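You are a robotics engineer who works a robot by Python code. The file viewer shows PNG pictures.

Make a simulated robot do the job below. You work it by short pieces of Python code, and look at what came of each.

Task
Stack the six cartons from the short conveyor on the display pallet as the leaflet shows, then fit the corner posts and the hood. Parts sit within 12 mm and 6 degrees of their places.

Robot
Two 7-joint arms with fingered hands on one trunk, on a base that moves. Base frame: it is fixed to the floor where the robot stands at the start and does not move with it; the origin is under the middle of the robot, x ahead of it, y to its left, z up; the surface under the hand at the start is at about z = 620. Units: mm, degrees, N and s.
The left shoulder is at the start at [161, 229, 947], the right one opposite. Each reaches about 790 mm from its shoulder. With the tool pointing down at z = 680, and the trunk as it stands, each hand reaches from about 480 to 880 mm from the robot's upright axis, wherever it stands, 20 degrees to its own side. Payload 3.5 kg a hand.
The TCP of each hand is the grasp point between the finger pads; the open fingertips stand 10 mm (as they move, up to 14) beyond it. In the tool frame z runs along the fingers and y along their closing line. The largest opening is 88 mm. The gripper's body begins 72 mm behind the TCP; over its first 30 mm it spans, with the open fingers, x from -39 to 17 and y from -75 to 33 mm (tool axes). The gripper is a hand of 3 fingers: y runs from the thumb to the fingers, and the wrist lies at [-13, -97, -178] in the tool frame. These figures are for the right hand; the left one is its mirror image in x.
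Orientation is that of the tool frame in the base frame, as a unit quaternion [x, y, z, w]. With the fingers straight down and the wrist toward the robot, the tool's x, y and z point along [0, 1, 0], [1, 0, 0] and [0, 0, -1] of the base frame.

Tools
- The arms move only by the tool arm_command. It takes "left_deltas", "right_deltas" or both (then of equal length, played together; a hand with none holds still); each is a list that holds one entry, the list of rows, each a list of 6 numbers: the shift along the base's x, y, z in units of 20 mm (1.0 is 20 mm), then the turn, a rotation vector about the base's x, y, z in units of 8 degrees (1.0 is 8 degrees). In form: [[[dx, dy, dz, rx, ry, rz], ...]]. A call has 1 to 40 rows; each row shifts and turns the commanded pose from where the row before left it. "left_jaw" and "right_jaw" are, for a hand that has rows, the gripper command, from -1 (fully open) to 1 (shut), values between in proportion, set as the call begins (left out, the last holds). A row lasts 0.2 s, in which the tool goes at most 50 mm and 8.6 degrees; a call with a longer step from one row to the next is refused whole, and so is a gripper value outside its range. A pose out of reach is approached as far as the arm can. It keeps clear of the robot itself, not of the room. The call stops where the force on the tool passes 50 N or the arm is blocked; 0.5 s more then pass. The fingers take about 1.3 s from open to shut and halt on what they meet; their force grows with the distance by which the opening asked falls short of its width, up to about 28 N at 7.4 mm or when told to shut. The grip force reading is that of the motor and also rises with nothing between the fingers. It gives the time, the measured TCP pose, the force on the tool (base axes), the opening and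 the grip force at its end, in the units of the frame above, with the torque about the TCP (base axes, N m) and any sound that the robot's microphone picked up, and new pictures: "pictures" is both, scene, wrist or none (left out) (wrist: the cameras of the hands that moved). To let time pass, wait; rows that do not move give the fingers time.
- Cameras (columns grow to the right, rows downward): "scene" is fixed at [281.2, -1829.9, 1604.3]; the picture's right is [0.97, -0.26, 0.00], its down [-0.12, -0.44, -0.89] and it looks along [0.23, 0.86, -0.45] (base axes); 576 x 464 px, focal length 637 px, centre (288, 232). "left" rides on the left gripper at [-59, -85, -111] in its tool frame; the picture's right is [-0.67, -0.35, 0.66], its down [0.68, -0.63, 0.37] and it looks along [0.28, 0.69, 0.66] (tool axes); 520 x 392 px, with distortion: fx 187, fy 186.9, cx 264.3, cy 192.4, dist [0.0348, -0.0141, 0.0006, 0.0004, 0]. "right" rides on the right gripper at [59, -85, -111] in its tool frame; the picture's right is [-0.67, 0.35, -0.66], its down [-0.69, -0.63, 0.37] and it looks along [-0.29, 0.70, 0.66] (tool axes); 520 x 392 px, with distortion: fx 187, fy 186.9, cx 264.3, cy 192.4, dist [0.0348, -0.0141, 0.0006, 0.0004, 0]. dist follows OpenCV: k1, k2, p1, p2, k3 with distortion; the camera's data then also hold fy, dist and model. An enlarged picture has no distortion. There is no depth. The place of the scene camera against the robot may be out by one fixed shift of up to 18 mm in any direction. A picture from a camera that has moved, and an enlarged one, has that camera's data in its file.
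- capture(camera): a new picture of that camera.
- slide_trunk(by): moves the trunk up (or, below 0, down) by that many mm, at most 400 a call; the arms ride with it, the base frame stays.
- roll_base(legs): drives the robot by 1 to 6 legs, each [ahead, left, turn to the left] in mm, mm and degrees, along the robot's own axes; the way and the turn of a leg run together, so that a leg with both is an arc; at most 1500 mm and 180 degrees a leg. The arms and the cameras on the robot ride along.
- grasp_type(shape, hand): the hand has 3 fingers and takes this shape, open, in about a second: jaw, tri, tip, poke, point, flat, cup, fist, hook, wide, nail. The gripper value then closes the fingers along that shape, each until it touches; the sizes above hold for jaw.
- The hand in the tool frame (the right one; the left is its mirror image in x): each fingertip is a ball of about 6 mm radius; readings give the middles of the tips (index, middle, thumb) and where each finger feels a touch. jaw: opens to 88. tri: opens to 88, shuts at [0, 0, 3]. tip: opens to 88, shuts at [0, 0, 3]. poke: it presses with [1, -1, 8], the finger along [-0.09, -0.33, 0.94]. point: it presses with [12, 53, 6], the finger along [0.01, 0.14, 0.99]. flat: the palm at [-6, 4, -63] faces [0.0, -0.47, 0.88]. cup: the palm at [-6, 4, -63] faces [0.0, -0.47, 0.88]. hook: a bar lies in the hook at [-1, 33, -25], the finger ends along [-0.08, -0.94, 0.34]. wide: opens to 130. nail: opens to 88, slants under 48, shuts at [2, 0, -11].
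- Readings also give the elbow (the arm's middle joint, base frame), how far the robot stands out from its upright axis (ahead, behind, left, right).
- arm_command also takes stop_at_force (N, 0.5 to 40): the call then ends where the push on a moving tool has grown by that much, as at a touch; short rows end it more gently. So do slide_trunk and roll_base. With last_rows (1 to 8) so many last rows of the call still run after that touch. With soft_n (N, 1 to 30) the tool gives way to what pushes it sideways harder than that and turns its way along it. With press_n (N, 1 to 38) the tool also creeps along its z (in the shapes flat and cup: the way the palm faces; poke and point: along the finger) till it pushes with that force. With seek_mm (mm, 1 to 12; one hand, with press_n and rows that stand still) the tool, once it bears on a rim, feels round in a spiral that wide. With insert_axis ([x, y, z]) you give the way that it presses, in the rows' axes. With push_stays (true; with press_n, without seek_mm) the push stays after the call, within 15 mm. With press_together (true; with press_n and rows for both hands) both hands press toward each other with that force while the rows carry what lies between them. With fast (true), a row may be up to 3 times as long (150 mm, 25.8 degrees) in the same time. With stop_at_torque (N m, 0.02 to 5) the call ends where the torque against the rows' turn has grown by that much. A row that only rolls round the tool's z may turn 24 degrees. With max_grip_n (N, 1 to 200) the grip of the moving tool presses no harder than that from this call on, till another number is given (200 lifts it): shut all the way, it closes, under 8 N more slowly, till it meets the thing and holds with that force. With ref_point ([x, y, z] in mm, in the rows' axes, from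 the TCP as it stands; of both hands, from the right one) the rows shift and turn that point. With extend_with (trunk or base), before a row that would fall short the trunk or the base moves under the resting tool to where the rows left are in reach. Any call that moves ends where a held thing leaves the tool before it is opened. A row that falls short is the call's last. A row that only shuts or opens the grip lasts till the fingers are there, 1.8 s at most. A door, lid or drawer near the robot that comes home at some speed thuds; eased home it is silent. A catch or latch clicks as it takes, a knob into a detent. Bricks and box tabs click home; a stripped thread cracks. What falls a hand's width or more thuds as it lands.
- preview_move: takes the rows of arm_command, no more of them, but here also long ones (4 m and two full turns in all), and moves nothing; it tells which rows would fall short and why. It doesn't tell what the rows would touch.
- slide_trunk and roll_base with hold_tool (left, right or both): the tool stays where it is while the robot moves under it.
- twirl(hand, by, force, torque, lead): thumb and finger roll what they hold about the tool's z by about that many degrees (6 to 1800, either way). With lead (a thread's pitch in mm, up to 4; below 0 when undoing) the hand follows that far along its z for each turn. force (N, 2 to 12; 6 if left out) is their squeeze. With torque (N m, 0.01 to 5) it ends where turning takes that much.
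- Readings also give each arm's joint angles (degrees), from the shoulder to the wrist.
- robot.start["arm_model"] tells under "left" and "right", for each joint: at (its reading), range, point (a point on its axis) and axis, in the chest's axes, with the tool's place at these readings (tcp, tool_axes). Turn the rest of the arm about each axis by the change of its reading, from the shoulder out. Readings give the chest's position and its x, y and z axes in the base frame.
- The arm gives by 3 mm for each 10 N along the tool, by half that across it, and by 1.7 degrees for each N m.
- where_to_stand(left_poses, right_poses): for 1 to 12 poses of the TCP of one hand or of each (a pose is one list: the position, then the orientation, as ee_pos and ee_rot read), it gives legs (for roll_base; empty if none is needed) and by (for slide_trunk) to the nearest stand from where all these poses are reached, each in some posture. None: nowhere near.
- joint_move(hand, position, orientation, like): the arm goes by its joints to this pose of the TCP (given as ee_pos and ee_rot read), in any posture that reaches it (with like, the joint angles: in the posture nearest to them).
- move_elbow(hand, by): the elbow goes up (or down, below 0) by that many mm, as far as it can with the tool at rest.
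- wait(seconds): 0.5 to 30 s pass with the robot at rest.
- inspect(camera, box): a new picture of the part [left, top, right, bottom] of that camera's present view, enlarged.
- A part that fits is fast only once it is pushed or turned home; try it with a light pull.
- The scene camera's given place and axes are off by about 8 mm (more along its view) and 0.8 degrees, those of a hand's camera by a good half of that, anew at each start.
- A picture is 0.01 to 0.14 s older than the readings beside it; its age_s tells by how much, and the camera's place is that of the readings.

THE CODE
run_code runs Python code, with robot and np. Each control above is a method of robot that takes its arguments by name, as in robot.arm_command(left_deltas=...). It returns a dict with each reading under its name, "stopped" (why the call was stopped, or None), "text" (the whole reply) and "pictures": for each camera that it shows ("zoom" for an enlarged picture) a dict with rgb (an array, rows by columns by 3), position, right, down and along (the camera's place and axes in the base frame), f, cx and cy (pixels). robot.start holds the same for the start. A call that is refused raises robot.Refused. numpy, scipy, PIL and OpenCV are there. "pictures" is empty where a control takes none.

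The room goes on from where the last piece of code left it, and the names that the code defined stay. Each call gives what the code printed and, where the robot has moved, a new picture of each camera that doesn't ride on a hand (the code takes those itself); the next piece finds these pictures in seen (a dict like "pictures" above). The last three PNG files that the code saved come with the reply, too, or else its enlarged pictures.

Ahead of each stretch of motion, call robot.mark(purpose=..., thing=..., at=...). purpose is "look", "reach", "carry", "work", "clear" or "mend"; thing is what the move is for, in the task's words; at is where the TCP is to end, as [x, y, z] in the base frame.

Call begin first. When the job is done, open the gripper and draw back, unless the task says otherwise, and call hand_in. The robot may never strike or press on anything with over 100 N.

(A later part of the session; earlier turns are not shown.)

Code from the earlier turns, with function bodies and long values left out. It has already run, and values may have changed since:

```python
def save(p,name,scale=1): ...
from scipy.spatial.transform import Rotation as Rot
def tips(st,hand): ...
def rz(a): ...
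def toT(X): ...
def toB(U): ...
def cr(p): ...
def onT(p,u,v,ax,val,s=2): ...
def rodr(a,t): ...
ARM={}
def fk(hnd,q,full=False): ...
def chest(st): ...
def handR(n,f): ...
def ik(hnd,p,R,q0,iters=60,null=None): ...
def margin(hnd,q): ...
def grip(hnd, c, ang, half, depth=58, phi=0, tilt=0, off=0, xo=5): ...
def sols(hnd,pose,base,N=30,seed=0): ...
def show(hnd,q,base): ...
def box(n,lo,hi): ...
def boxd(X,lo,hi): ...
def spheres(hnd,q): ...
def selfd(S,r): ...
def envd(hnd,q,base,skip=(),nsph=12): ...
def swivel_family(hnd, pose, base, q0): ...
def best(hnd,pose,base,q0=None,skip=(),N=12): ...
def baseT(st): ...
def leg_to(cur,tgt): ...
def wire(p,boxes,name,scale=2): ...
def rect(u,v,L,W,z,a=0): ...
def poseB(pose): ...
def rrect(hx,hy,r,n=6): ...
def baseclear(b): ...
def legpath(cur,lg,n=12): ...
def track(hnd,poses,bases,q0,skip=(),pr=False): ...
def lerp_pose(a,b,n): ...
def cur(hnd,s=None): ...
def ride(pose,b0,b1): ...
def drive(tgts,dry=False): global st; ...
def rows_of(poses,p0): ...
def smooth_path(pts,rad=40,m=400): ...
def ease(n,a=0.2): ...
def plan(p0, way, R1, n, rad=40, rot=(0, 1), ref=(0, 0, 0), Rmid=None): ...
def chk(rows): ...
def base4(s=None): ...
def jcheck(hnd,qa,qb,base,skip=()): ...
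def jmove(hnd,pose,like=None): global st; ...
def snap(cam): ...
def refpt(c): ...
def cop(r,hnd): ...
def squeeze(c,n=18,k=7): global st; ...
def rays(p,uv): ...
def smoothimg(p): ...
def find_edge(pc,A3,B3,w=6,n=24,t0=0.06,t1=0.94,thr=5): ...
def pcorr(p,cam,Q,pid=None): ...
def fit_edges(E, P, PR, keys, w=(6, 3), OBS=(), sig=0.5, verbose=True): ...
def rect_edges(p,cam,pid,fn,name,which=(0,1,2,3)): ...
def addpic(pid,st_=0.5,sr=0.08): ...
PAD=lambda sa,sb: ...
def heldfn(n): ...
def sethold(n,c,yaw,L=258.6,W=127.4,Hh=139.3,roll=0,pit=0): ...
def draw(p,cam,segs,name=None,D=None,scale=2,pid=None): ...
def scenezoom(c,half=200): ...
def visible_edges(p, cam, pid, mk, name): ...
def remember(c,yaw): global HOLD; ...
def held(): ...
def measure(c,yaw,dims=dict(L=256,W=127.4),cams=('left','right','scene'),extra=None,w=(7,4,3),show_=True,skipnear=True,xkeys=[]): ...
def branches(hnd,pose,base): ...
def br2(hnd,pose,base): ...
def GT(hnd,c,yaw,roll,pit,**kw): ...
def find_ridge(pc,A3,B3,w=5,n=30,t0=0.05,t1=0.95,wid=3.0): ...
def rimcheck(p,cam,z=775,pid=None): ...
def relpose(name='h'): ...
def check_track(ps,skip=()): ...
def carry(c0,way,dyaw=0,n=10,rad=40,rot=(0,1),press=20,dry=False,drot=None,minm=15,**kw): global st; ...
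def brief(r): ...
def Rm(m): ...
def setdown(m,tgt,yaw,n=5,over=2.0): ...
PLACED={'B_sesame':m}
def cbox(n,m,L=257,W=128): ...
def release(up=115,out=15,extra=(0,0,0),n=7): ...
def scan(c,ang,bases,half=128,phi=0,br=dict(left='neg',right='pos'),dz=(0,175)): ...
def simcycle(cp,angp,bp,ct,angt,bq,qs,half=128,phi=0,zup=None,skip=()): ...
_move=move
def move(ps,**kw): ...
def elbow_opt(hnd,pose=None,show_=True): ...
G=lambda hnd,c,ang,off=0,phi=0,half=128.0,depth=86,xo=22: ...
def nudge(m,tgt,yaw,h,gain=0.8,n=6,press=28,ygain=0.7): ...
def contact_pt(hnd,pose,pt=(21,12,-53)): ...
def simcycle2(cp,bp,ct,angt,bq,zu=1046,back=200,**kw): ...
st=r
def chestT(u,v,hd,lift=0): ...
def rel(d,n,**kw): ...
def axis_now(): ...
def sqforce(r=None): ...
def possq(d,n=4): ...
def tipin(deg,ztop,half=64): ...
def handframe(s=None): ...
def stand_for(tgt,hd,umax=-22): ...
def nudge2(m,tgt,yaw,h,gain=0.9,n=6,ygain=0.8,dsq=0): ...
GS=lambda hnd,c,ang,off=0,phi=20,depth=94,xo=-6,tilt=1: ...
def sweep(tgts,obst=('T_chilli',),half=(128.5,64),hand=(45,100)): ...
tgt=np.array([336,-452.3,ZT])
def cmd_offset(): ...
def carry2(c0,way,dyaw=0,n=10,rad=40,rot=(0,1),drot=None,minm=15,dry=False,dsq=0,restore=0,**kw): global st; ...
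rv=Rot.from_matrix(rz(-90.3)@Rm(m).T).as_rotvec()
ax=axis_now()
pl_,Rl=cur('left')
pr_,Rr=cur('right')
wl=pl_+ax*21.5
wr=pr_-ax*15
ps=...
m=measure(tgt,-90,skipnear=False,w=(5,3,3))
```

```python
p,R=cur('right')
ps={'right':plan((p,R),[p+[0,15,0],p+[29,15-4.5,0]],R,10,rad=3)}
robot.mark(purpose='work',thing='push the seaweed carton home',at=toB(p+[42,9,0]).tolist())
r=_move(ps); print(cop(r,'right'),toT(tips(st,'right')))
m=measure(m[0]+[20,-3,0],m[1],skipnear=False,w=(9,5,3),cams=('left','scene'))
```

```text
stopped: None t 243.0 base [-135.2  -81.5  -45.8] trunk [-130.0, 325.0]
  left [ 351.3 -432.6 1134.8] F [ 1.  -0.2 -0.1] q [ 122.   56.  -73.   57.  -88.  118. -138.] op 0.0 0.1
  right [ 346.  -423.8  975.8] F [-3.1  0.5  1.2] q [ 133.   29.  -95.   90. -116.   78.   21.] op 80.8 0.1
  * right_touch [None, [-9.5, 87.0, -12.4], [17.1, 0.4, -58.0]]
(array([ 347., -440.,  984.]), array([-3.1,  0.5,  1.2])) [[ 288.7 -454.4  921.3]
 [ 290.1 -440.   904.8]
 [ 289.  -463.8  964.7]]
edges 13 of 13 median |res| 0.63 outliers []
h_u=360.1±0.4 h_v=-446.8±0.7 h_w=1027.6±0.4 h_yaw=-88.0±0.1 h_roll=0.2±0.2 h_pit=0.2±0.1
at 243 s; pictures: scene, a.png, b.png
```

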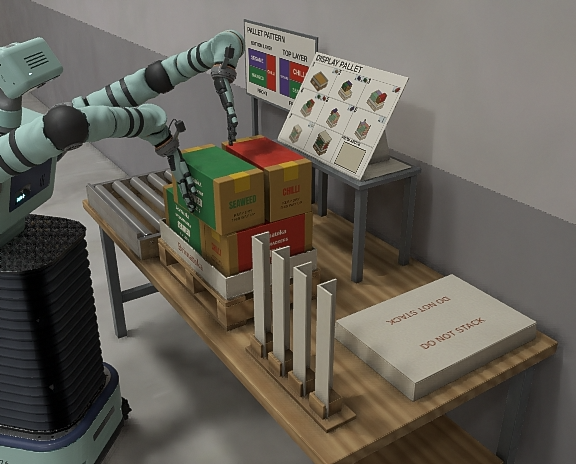

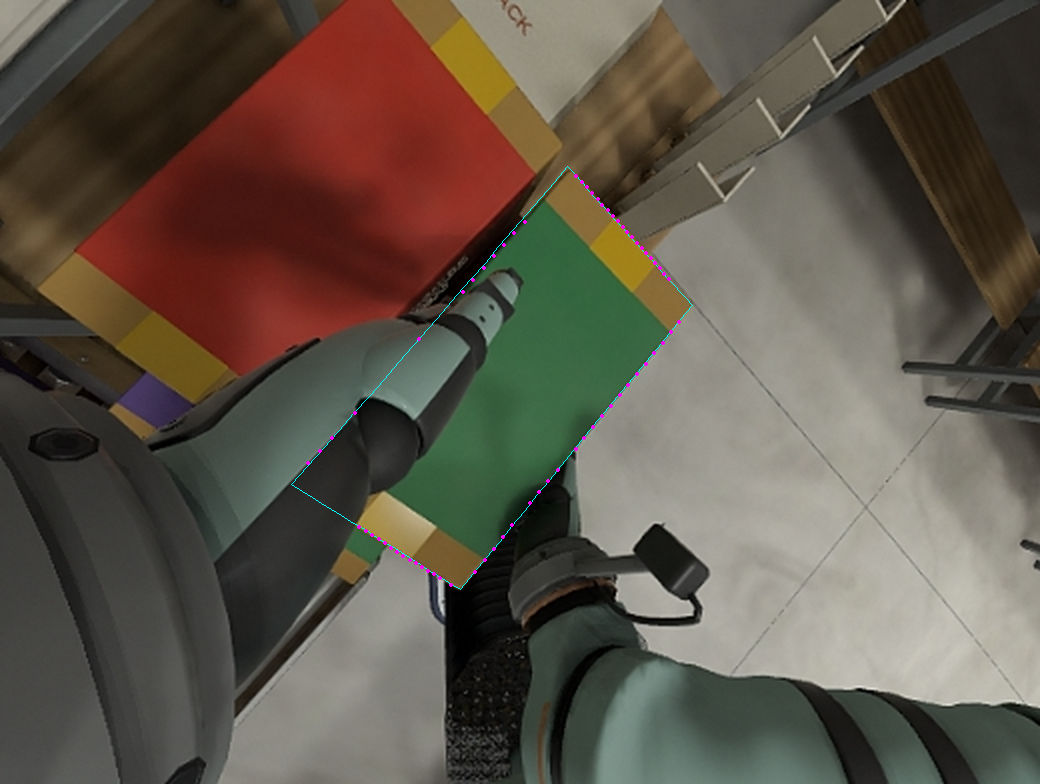

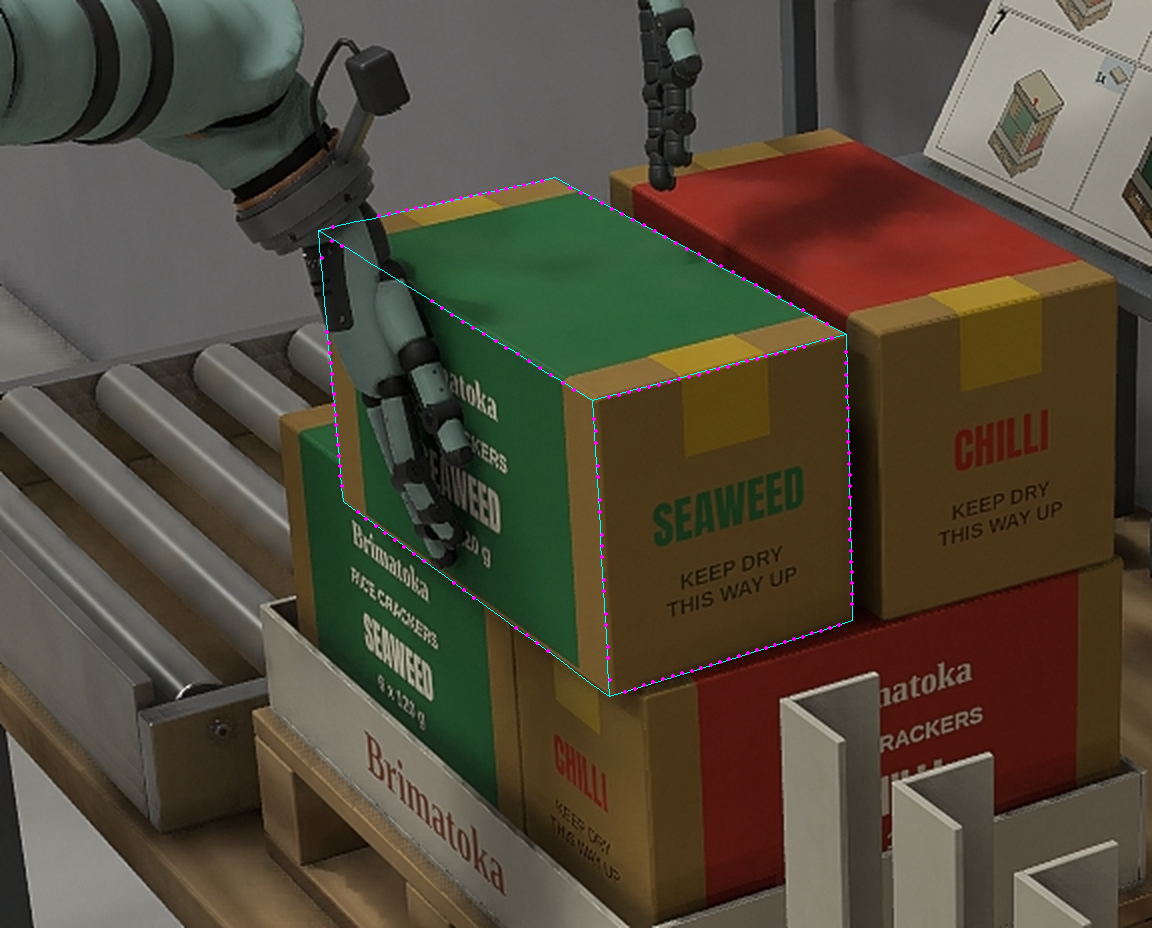

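```python
p,R=cur('right')
ps={'right':plan((p,R),[p+[8,-7,0],p+[14.5,-8,0]],R,6,rad=2)}
r=_move(ps); print(cop(r,'right'),toT(tips(st,'right')))
m=measure(m[0]+[13,-3,0],-90,skipnear=False,w=(8,5,3),cams=('left','scene'))
mc=measure(PLACED['T_chilli'][0],PLACED['T_chilli'][1],skipnear=False,w=(4,3),cams=('left','scene'),show_=False)
```

```text
stopped: None t 244.7 base [-135.2  -81.5  -45.8] trunk [-130.0, 325.0]
  left [ 351.3 -432.6 1134.7] F [-0.4  0.  -0.6] q [ 122.   56.  -73.   57.  -88.  118. -138.] op 0.0 0.0
  right [ 360.5 -432.6  975.6] F [-3.4  2.   0.3] q [ 132.   27.  -96.   85. -115.   78.   18.] op 0.0 0.0
  * right_touch [[9.5, 77.2, -16.0], None, [19.6, 1.7, -56.6]]
(array([ 340., -464.,  958.]), array([-3.4,  2. ,  0.3])) [[ 305.8 -461.3  920.6]
 [ 306.  -448.7  905.5]
 [ 303.8 -471.6  963.4]]
edges 12 of 13 median |res| 0.59 outliers []
h_u=374.9±0.4 h_v=-451.7±0.7 h_w=1027.4±0.4 h_yaw=-88.2±0.1 h_roll=0.1±0.2 h_pit=0.2±0.1
edges 11 of 13 median |res| 0.5 outliers [(None, 'scene(1, -1, 0)(1, -1, 1)', [5.0, 4.0])]
h_u=506.2±0.5 h_v=-453.8±0.7 h_w=1027.6±0.4 h_yaw=-90.2±0.2 h_roll=0.0±0.2 h_pit=0.3±0.1
at 245 s; pictures: scene, a.png, b.png
```

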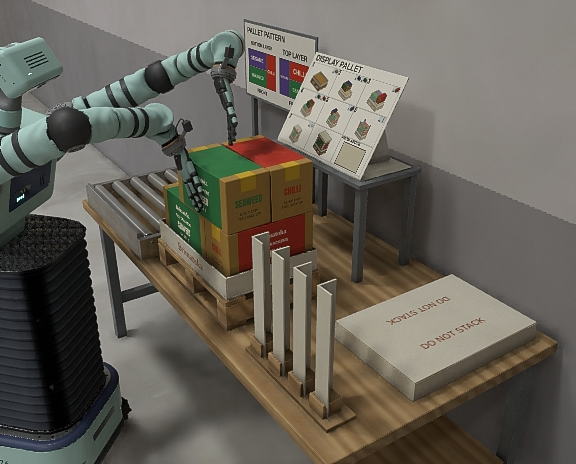

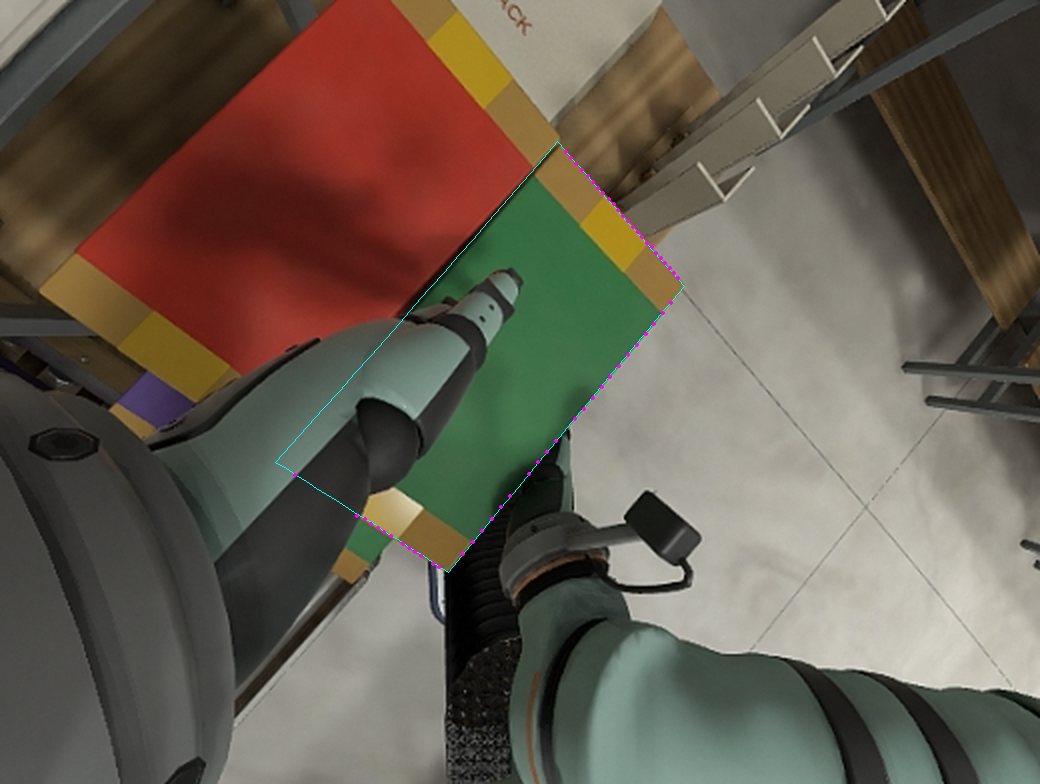

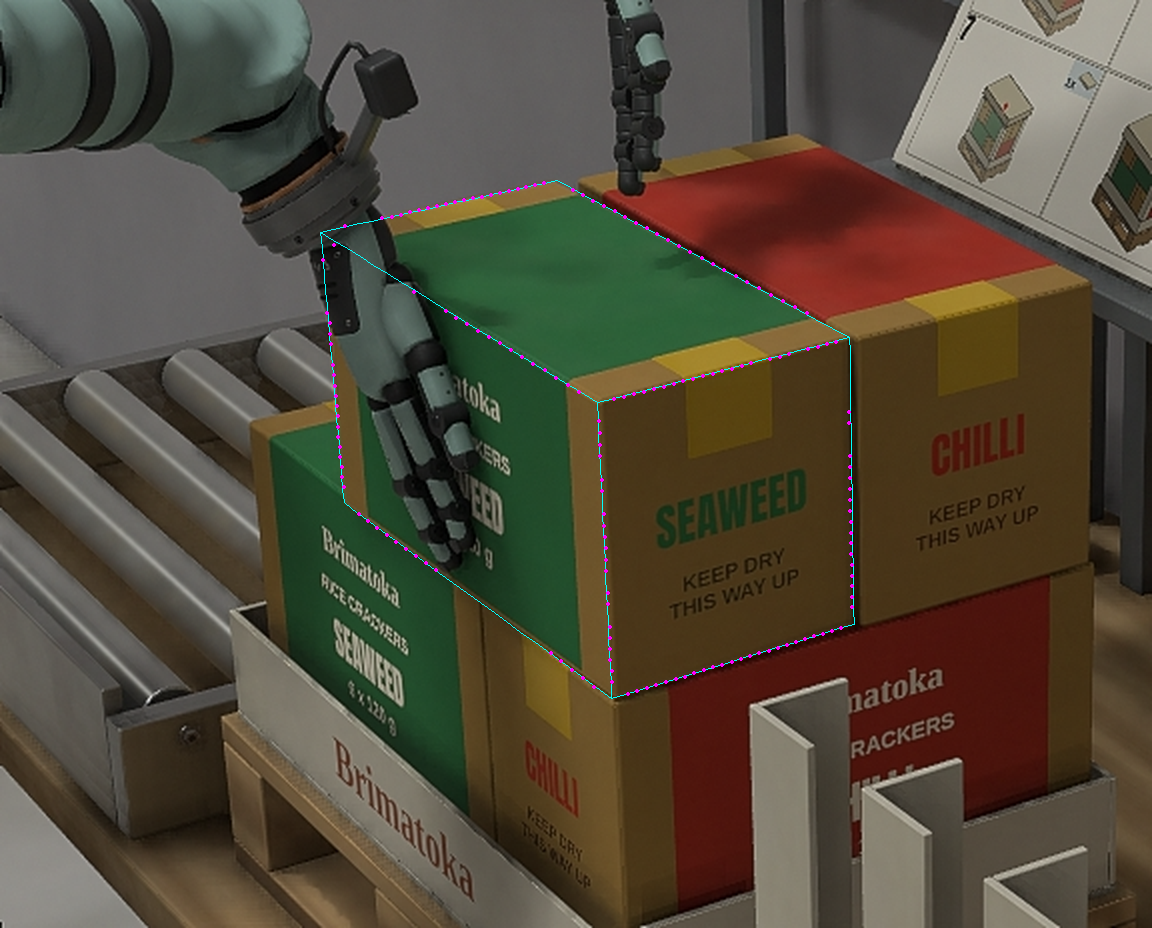

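```python
p=snap('scene'); save(p,'a.png',2)
p=snap('left'); save(p,'b.png',2)
p=snap('right'); save(p,'c.png',2)
print(base4(), cur('left'), cur('right'))
print([k for k in st.keys()])
```

```text
(np.float64(-135.2353101797975), np.float64(-81.54980613449648), -45.849999999999994, 90.0) (array([ 351.3, -432.6, 1134.7]), array([[-0. ,  0.5, -0.9],
       [ 0.9, -0.3, -0.2],
       [-0.3, -0.8, -0.4]])) (array([ 360.5, -432.6,  975.6]), array([[ 0. , -0.5,  0.9],
       [-0.9, -0.3, -0.2],
       [ 0.3, -0.8, -0.4]]))
['stopped', 'text', 'time_s', 'left_ee_pos', 'left_ee_rot', 'left_ft_force', 'left_ft_torque', 'left_opening', 'left_grip_force', 'left_shape', 'left_fingertips', 'left_joint angles', 'left_elbow', 'right_ee_pos', 'right_ee_rot', 'right_ft_force', 'right_ft_torque', 'right_opening', 'right_grip_force', 'right_shape', 'right_fingertips', 'right_touch', 'right_joint angles', 'right_elbow', "right joints allow a turn about the tool's z of", 'trunk travel left (down, up)', 'robot x, y, heading', 'stands out', 'chest position', 'chest axes', 'stops so far', 'pictures']
at 245 s; pictures: a.png, b.png, c.png
```

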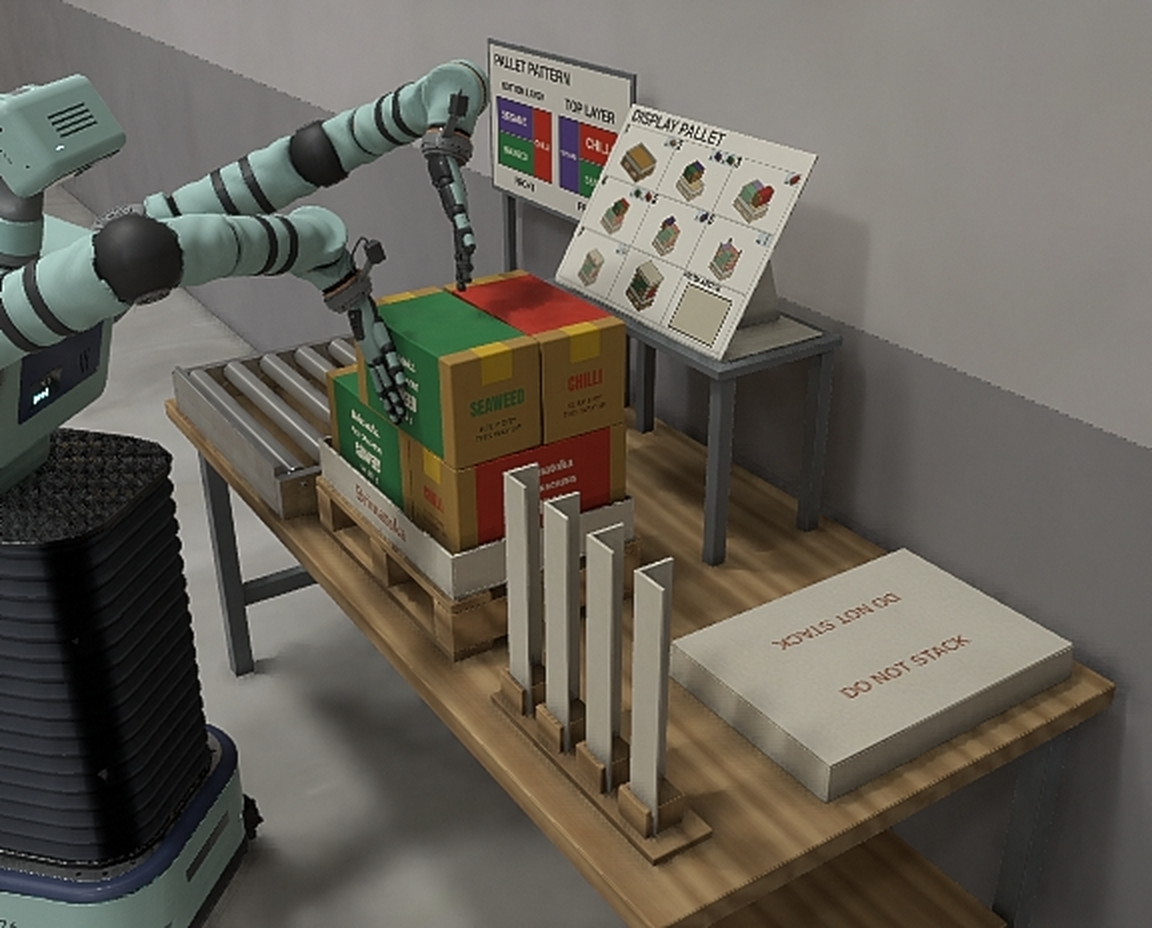

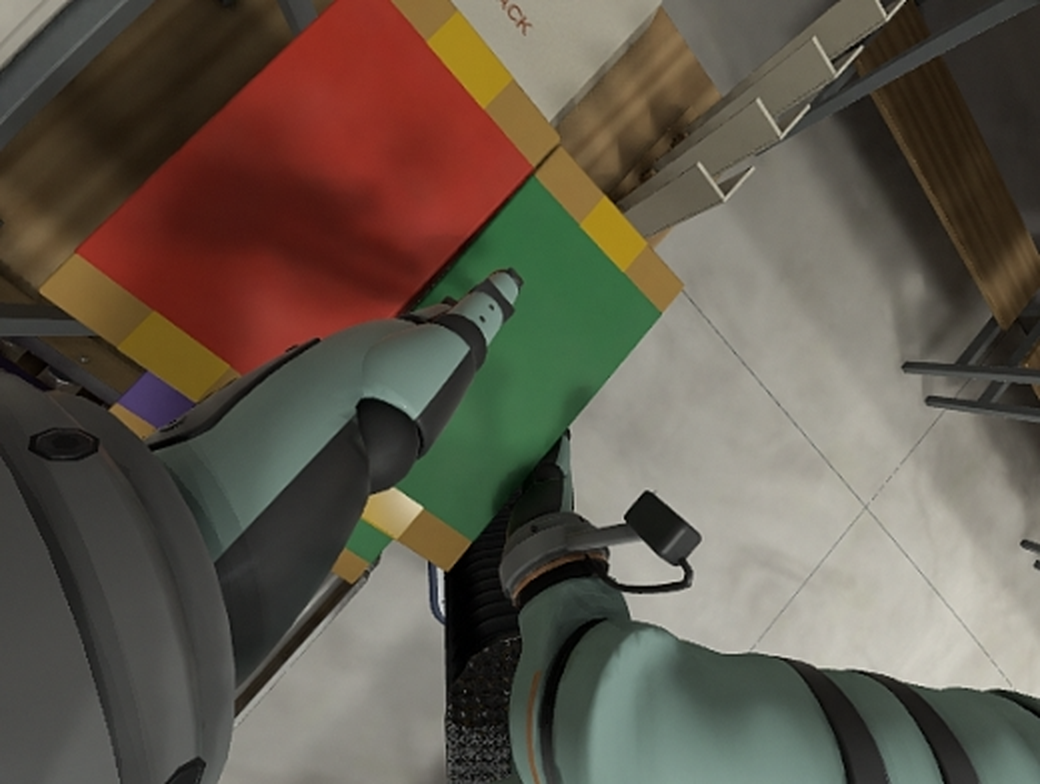

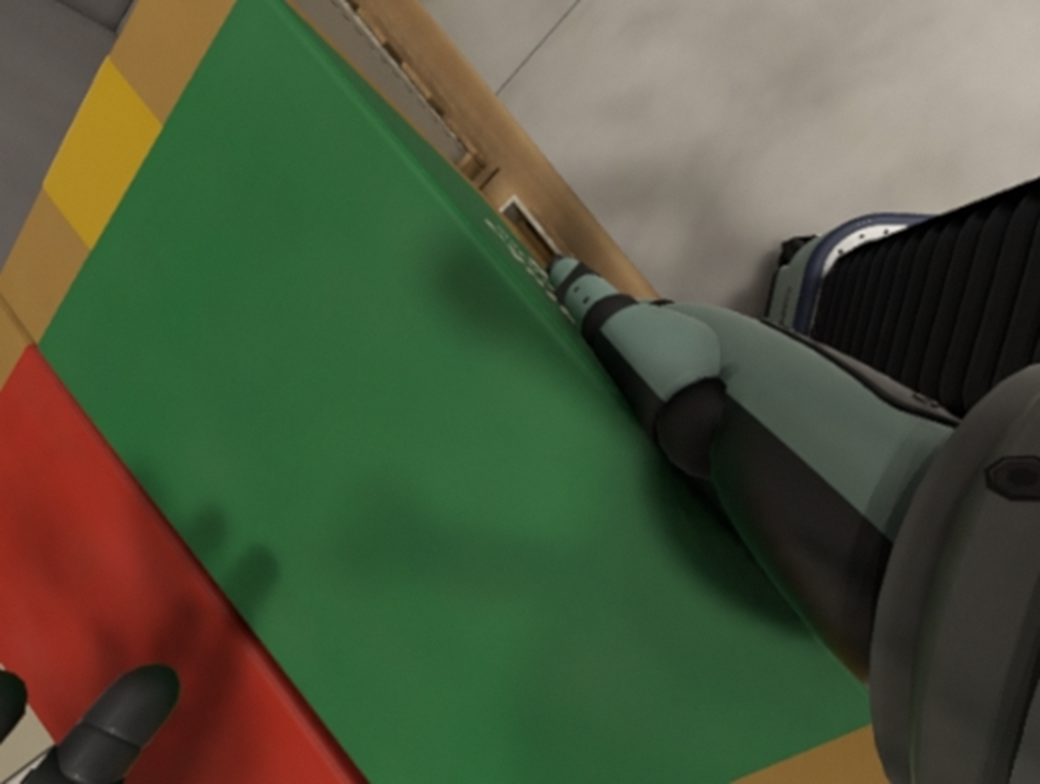

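```python
mS=(np.array([374.9,-451.7,1027.3]),-88.2,0,0); PLACED['T_seaweed']=mS; cbox('T_seaweed',mS)
cF=np.array([714.5,-22.2,836.5]); cP=np.array([438.5,-222,1027.3])
def evalstand(b,phi=20,pr=False):
    res=[]
    for hnd in ('left','right'):
        q0=[90,40,-70,70,-90,80,-80] if hnd=='left' else [90,40,-70,70,-90,80,-80]
        for c,skip in ((cF,('F0',)),(cF+[-120,0,130],('F0',)),(cP+[0,100,25],('F0',)),(cP,('F0','T_chilli','T_seaweed'))):
            pose=GS(hnd,c,90,phi=phi); fam=swivel_family(hnd,pose,b,q0); best=None
            for q in fam[::2]:
                if q[5]<0: continue
                S,rr=spheres(hnd,q); e=envd(hnd,q,b,skip,10); sc=min(margin(hnd,q),selfd(S,rr)/2,e[0])
                if best is None or sc>best[0]: best=(round(sc),round(margin(hnd,q)),round(selfd(S,rr)),e,q.round(0))
            if pr: print(hnd,c,best)
            res.append(best[0] if best else -99)
    return res
import time
t0=time.time()
print(evalstand((-25,-130,0,60),pr=True),time.time()-t0)
```

```text
left [714.5 -22.2 836.5] (64, 64, 151, (172, 'conv', 8), array([ 99.,  54., -83.,  66., -84.,  58., -84.]))
left [594.5 -22.2 966.5] (41, 41, 175, (220, 'conv', 3), array([  80.,   63.,  -35.,  103., -122.,   97.,  -70.]))
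left [ 438.5 -122.  1052.3] (16, 16, 119, (233, 'conv', 3), array([  91.,   47.,  -23.,  128., -140.,  132.,  -50.]))
left [ 438.5 -222.  1027.3] (23, 23, 118, (192, 'B_seaweed', 8), array([ 102.,   37.,  -42.,  121., -140.,  117.,  -33.]))
right [714.5 -22.2 836.5] (-19, 5, 69, (-19, 'T_seaweed', 1), array([ 126.,   14., -142.,   45.,   -9.,   40.,  -91.]))
right [594.5 -22.2 966.5] (30, 30, 90, (45, 'T_seaweed', 1), array([ 140.,   40., -112.,   90.,  -71.,   42.,  -39.]))
right [ 438.5 -122.  1052.3] (16, 16, 115, (94, 'T_seaweed', 1), array([ 151.,   72., -100.,  128.,  -84.,   59.,  -25.]))
right [ 438.5 -222.  1027.3] (11, 11, 169, (15, 'B_chilli', 3), array([  75.,   61.,  -10.,  133., -130.,  126.,  -58.]))
[64, 41, 16, 23, -19, 30, 16, 11] 0.8668391704559326
at 245 s; pictures: none, as the robot has not moved
```

```python
res=[]
t0=time.time()
for u in (-25,-70):
  for v in (-60,20,100):
    for hd in (0,-12,-24):
      for L in (40,110):
        b=(u,v,hd,L)
        if min(baseclear(b))<20: continue
        r=evalstand(b); res.append((min(r),b,r))
res.sort(key=lambda x:-x[0])
for x in res[:12]: print(x)
print(time.time()-t0)
```

```text
(20, (-25, 20, -12, 40), [61, 33, 22, 36, 20, 32, 24, 27])
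(20, (-25, 100, 0, 40), [47, 49, 35, 21, 20, 30, 21, 22])
(20, (-25, 100, -12, 40), [60, 40, 35, 33, 20, 34, 28, 36])
(20, (-70, 20, 0, 40), [36, 56, 41, 34, 20, 31, 23, 30])
(15, (-25, 20, 0, 40), [60, 46, 34, 33, 15, 28, 15, 20])
(14, (-25, 20, 0, 110), [35, 52, 32, 39, 20, 46, 14, 21])
(12, (-25, -60, 0, 110), [46, 47, 21, 34, 13, 49, 12, 13])
(6, (-70, -60, 0, 40), [46, 53, 31, 42, 6, 32, 22, 23])
(3, (-25, -60, -12, 40), [57, 30, 13, 22, 3, 30, 24, 22])
(2, (-25, -60, 0, 40), [66, 41, 23, 34, 2, 24, 14, 14])
(-99, (-25, -60, -12, 110), [68, 34, 10, 22, -99, 47, 23, 23])
(-99, (-25, -60, -24, 40), [48, 23, 5, 12, -99, 25, 36, 33])
36.83559036254883
at 245 s; pictures: none, as the robot has not moved
```

```python
for b in [(-25,60,-12,40),(-25,70,-10,55)]:
    print(b,baseclear(b)); evalstand(b,pr=True)
print(ARM['right']['lo'],ARM['right']['hi'])
```

```text
(-25, 60, -12, 40) (198, 81)
left [714.5 -22.2 836.5] (61, 61, 148, (172, 'conv', 8), array([ 104.,   55.,  -82.,   79., -103.,   58.,  -50.]))
left [594.5 -22.2 966.5] (35, 35, 159, (237, 'conv', 0), array([ 100.,   63.,  -53.,  109., -122.,   91.,  -40.]))
left [ 438.5 -122.  1052.3] (28, 28, 82, (263, 'conv', 0), array([ 120.,   43.,  -51.,  116., -130.,  112.,  -19.]))
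left [ 438.5 -222.  1027.3] (40, 40, 80, (192, 'B_seaweed', 8), array([ 130.,   31.,  -67.,   99., -123.,   95.,  -10.]))
right [714.5 -22.2 836.5] (20, 21, 83, (20, 'shelf', 9), array([ 124.,   25., -126.,   45.,  -29.,   52., -104.]))
right [594.5 -22.2 966.5] (36, 36, 116, (37, 'T_seaweed', 2), array([ 134.,   54., -101.,   91.,  -72.,   56.,  -66.]))
right [ 438.5 -122.  1052.3] (25, 25, 172, (58, 'T_seaweed', 5), array([110.,  84., -52., 119., -89.,  90., -65.]))
right [ 438.5 -222.  1027.3] (31, 31, 187, (84, 'B_chilli', 3), array([  70.,   72.,   -2.,  113., -119.,  127.,  -93.]))
(-25, 70, -10, 55) (182, 83)
left [714.5 -22.2 836.5] (63, 63, 140, (172, 'conv', 8), array([ 102.,   47.,  -83.,   72., -101.,   56.,  -53.]))
left [594.5 -22.2 966.5] (39, 39, 152, (257, 'shelf', 9), array([ 102.,   58.,  -61.,  105., -121.,   84.,  -38.]))
left [ 438.5 -122.  1052.3] (31, 31, 105, (263, 'B_seaweed', 8), array([ 132.,   47.,  -71.,  113., -112.,   86.,   -8.]))
left [ 438.5 -222.  1027.3] (37, 40, 75, (192, 'B_seaweed', 8), array([ 128.,   26.,  -69.,   95., -124.,   91.,  -11.]))
right [714.5 -22.2 836.5] (20, 21, 93, (20, 'shelf', 9), array([ 120.,   27., -126.,   45.,  -28.,   51., -106.]))
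right [594.5 -22.2 966.5] (40, 40, 124, (47, 'T_seaweed', 2), array([ 130.,   57., -101.,   92.,  -73.,   54.,  -66.]))
right [ 438.5 -122.  1052.3] (24, 24, 182, (30, 'T_seaweed', 4), array([  86.,   79.,  -27.,  120., -102.,  103.,  -69.]))
right [ 438.5 -222.  1027.3] (31, 31, 189, (81, 'B_chilli', 3), array([  60.,   69.,    5.,  113., -126.,  132., -100.]))
[ -66.  -23. -147.    2. -164. -164. -172.] [170. 147. 147. 144. 164. 164. 172.]
at 245 s; pictures: none, as the robot has not moved
```

```python
p,R=cur('right')
tgt=np.array([335,-433,1135.])
ps={'right':plan((p,R),[p+[-22,0,15],p+[-26,0,110],tgt],R,7,rad=20)}
check_track(ps,skip=('T_seaweed',))
drive([(-25,65,-11)],dry=True)
robot.mark(purpose='clear',thing='top seaweed carton',at=toB(tgt).tolist())
r=move(ps)
print(toT(tips(st,'right')).round(0),toT(tips(st,'left')).round(0))
```

```text
track right [ 143.   32.  -87.   76. -108.   95.   -4.] {'err': np.float64(0.0), 'margin': 27, 'self': 72, 'env': (149, 'T_chilli', 8)}
legs [[27.610222316537545, 184.18087288301123, 34.849999999999994]] clear [190.  82.]
stopped: None t 246.6 base [-135.2  -81.5  -45.8] trunk [-130.0, 325.0]
  left [ 352.8 -430.7 1136.1] F [ 0.  -0.2 -0.9] q [ 122.   56.  -73.   57.  -88.  118. -137.] op 0.0 0.1
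  right [ 336.4 -433.5 1133.7] F [-0.7 -0.1  0.1] q [ 146.   33.  -91.   77. -103.   92.   -2.] op 80.6 0.1
   err right [ 1.4 -0.5 -1.3] [ 0.  -0.2  0.3]
[[ 282. -464. 1079.]
 [ 282. -450. 1063.]
 [ 280. -475. 1122.]] [[ 411. -458. 1081.]
 [ 409. -444. 1065.]
 [ 412. -468. 1125.]]
at 247 s; pictures: scene
```

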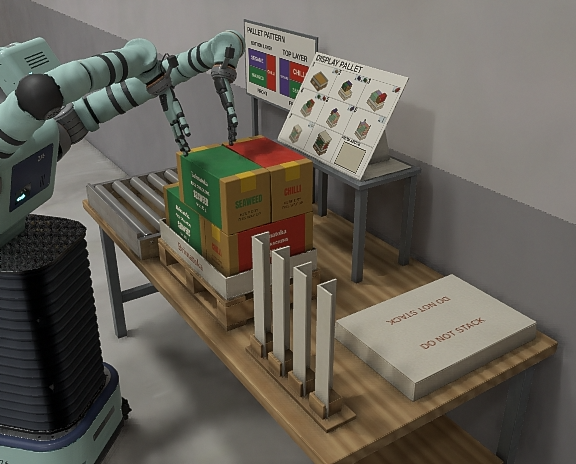

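```python
m1=measure([505,-453,1027.3],-90.2,skipnear=False,show_=False)
m2=measure([374.9,-451.7,1027.3],-88.2,skipnear=False)
b0=baseT(st)
for b in legpath(b0,leg_to(b0,(-25,65,-11)),6):
    print(np.round(b),[envd(hn,np.array(st[hn+'_joint angles']),(*b,90)) for hn in ('left','right')])
```

```text
edges 15 of 20 median |res| 0.44 outliers []
h_u=506.4±0.5 h_v=-454.7±0.6 h_w=1027.7±0.3 h_yaw=-89.9±0.2 h_roll=-0.0±0.2 h_pit=0.3±0.1
edges 20 of 20 median |res| 0.57 outliers [('qright', 'right(-1, -1, 1)(1, -1, 1)', [-4.0, 0.0])]
h_u=375.0±0.4 h_v=-452.5±0.6 h_w=1027.4±0.3 h_yaw=-88.3±0.1 h_roll=0.1±0.2 h_pit=0.2±0.1
[-111.  -62.  -40.] [(120, 'T_chilli', 11), (118, 'T_seaweed', 11)]
[-89. -41. -34.] [(136, 'T_chilli', 11), (121, 'T_seaweed', 11)]
[-69. -17. -28.] [(190, 'T_chilli', 11), (152, 'T_seaweed', 11)]
[-51.   9. -23.] [(207, 'leaf2', 11), (203, 'T_seaweed', 2)]
[-37.  36. -17.] [(245, 'leaf2', 11), (186, 'T_seaweed', 2)]
[-25.  65. -11.] [(268, 'board', 7), (184, 'T_seaweed', 1)]
at 247 s; pictures: a.png, b.png, c.png
```

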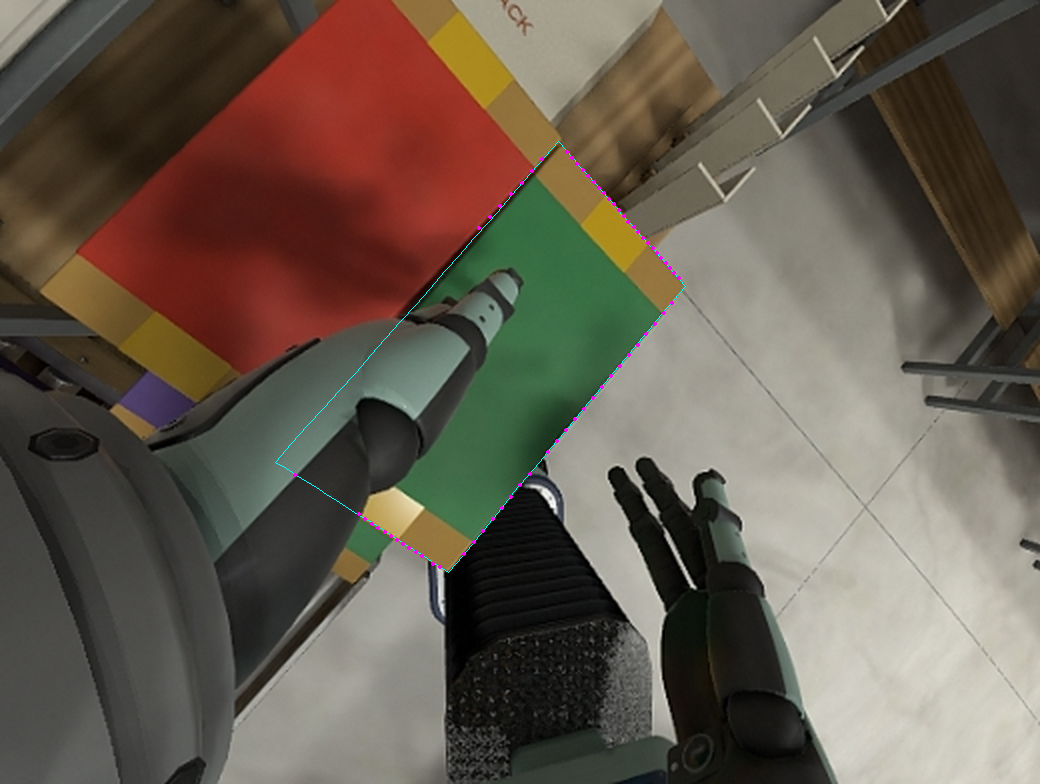

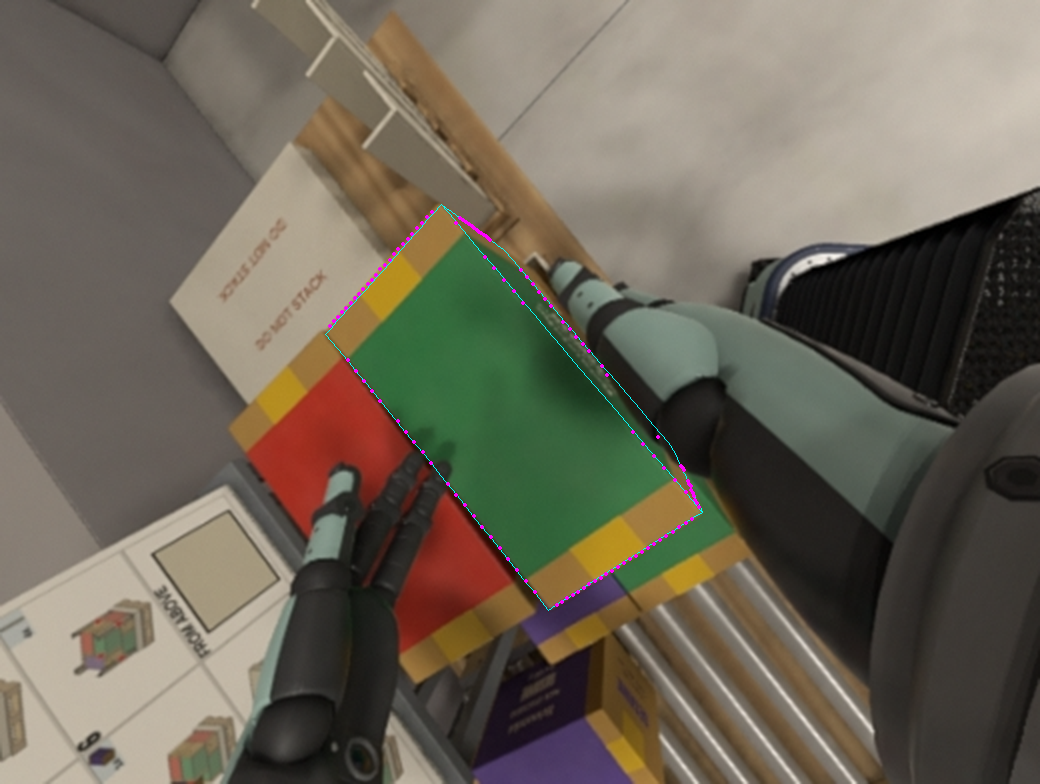

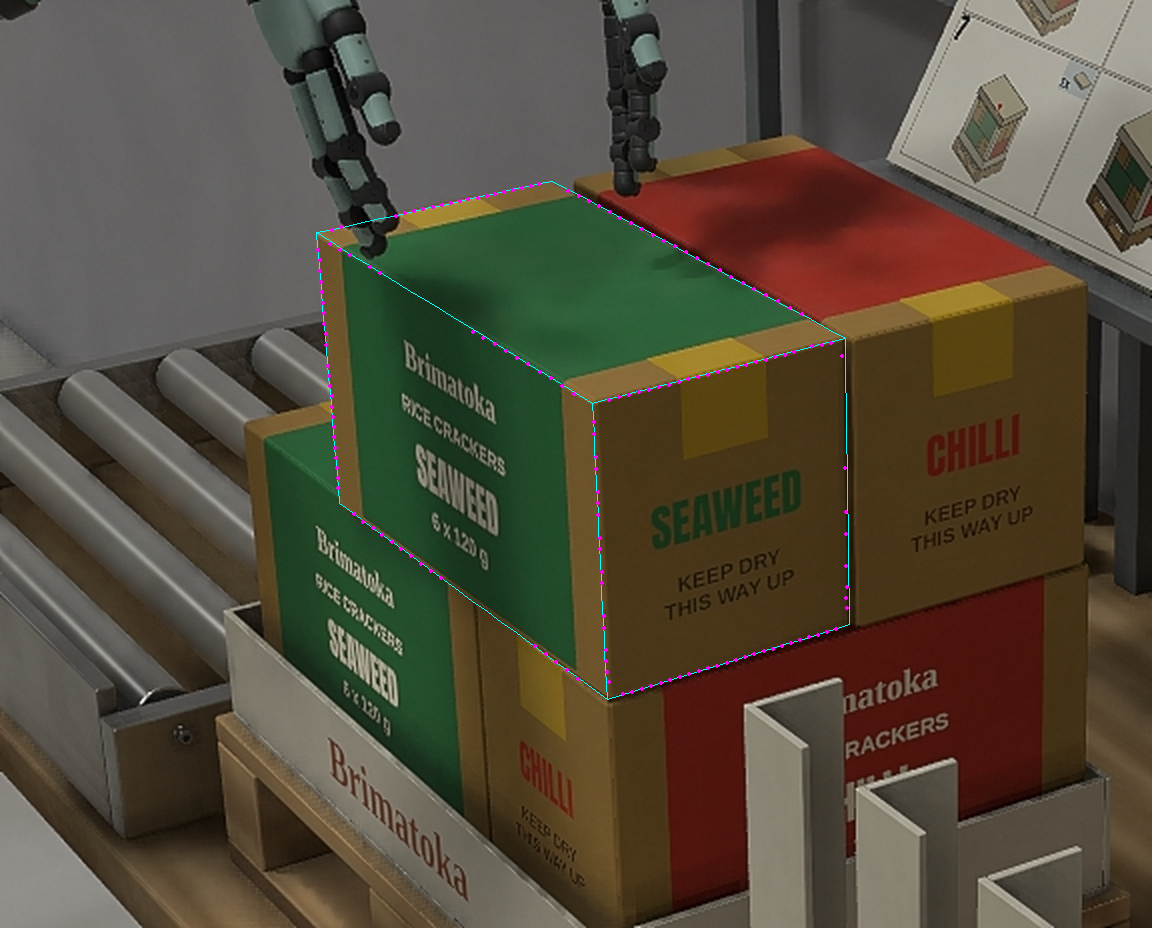

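```python
PLACED['T_chilli']=m1; PLACED['T_seaweed']=m2; cbox('T_chilli',m1); cbox('T_seaweed',m2)
robot.mark(purpose='reach',thing='sesame carton on the conveyor',at=toB(GS('right',cF,90)[0]).tolist())
r=drive([(-25,65,-11)])
print(base4())
m=measure(cF,0,skipnear=False)
```

```text
legs [[27.610222316537545, 184.18087288301123, 34.849999999999994]] clear [190.  82.]
stopped: None t 249.2 base [-21.8  68.4 -11.3] trunk [-130.0, 325.0]
  left [ 577.4   55.8 1135.3] F [ 0.8  0.6 -0.7] q [ 122.   56.  -73.   57.  -88.  118. -137.] op 0.0 0.1
  right [ 563.3   46.1 1133.6] F [ 0.1 -0.6 -0.1] q [ 146.   33.  -91.   77. -104.   92.   -2.] op 80.6 0.1
(np.float64(-21.7580711669681), np.float64(68.42394565569244), -11.349999999999998, 90.0)
edges 14 of 23 median |res| 0.88 outliers [('qleft', 'left(-1, 1, 0)(-1, 1, 1)', [-0.0, -7.0]), ('qleft', 'left(-1, 1, 1)(1, 1, 1)', [-6.0, 0.0]), ('qright', 'right(-1, -1, 1)(-1, 1, 1)', [6.0, -1.0])]
h_u=711.5±0.9 h_v=-25.5±0.8 h_w=836.9±0.8 h_yaw=-0.1±0.2 h_roll=0.4±0.4 h_pit=-1.0±0.4
at 249 s; pictures: scene, a.png, b.png, c.png
```

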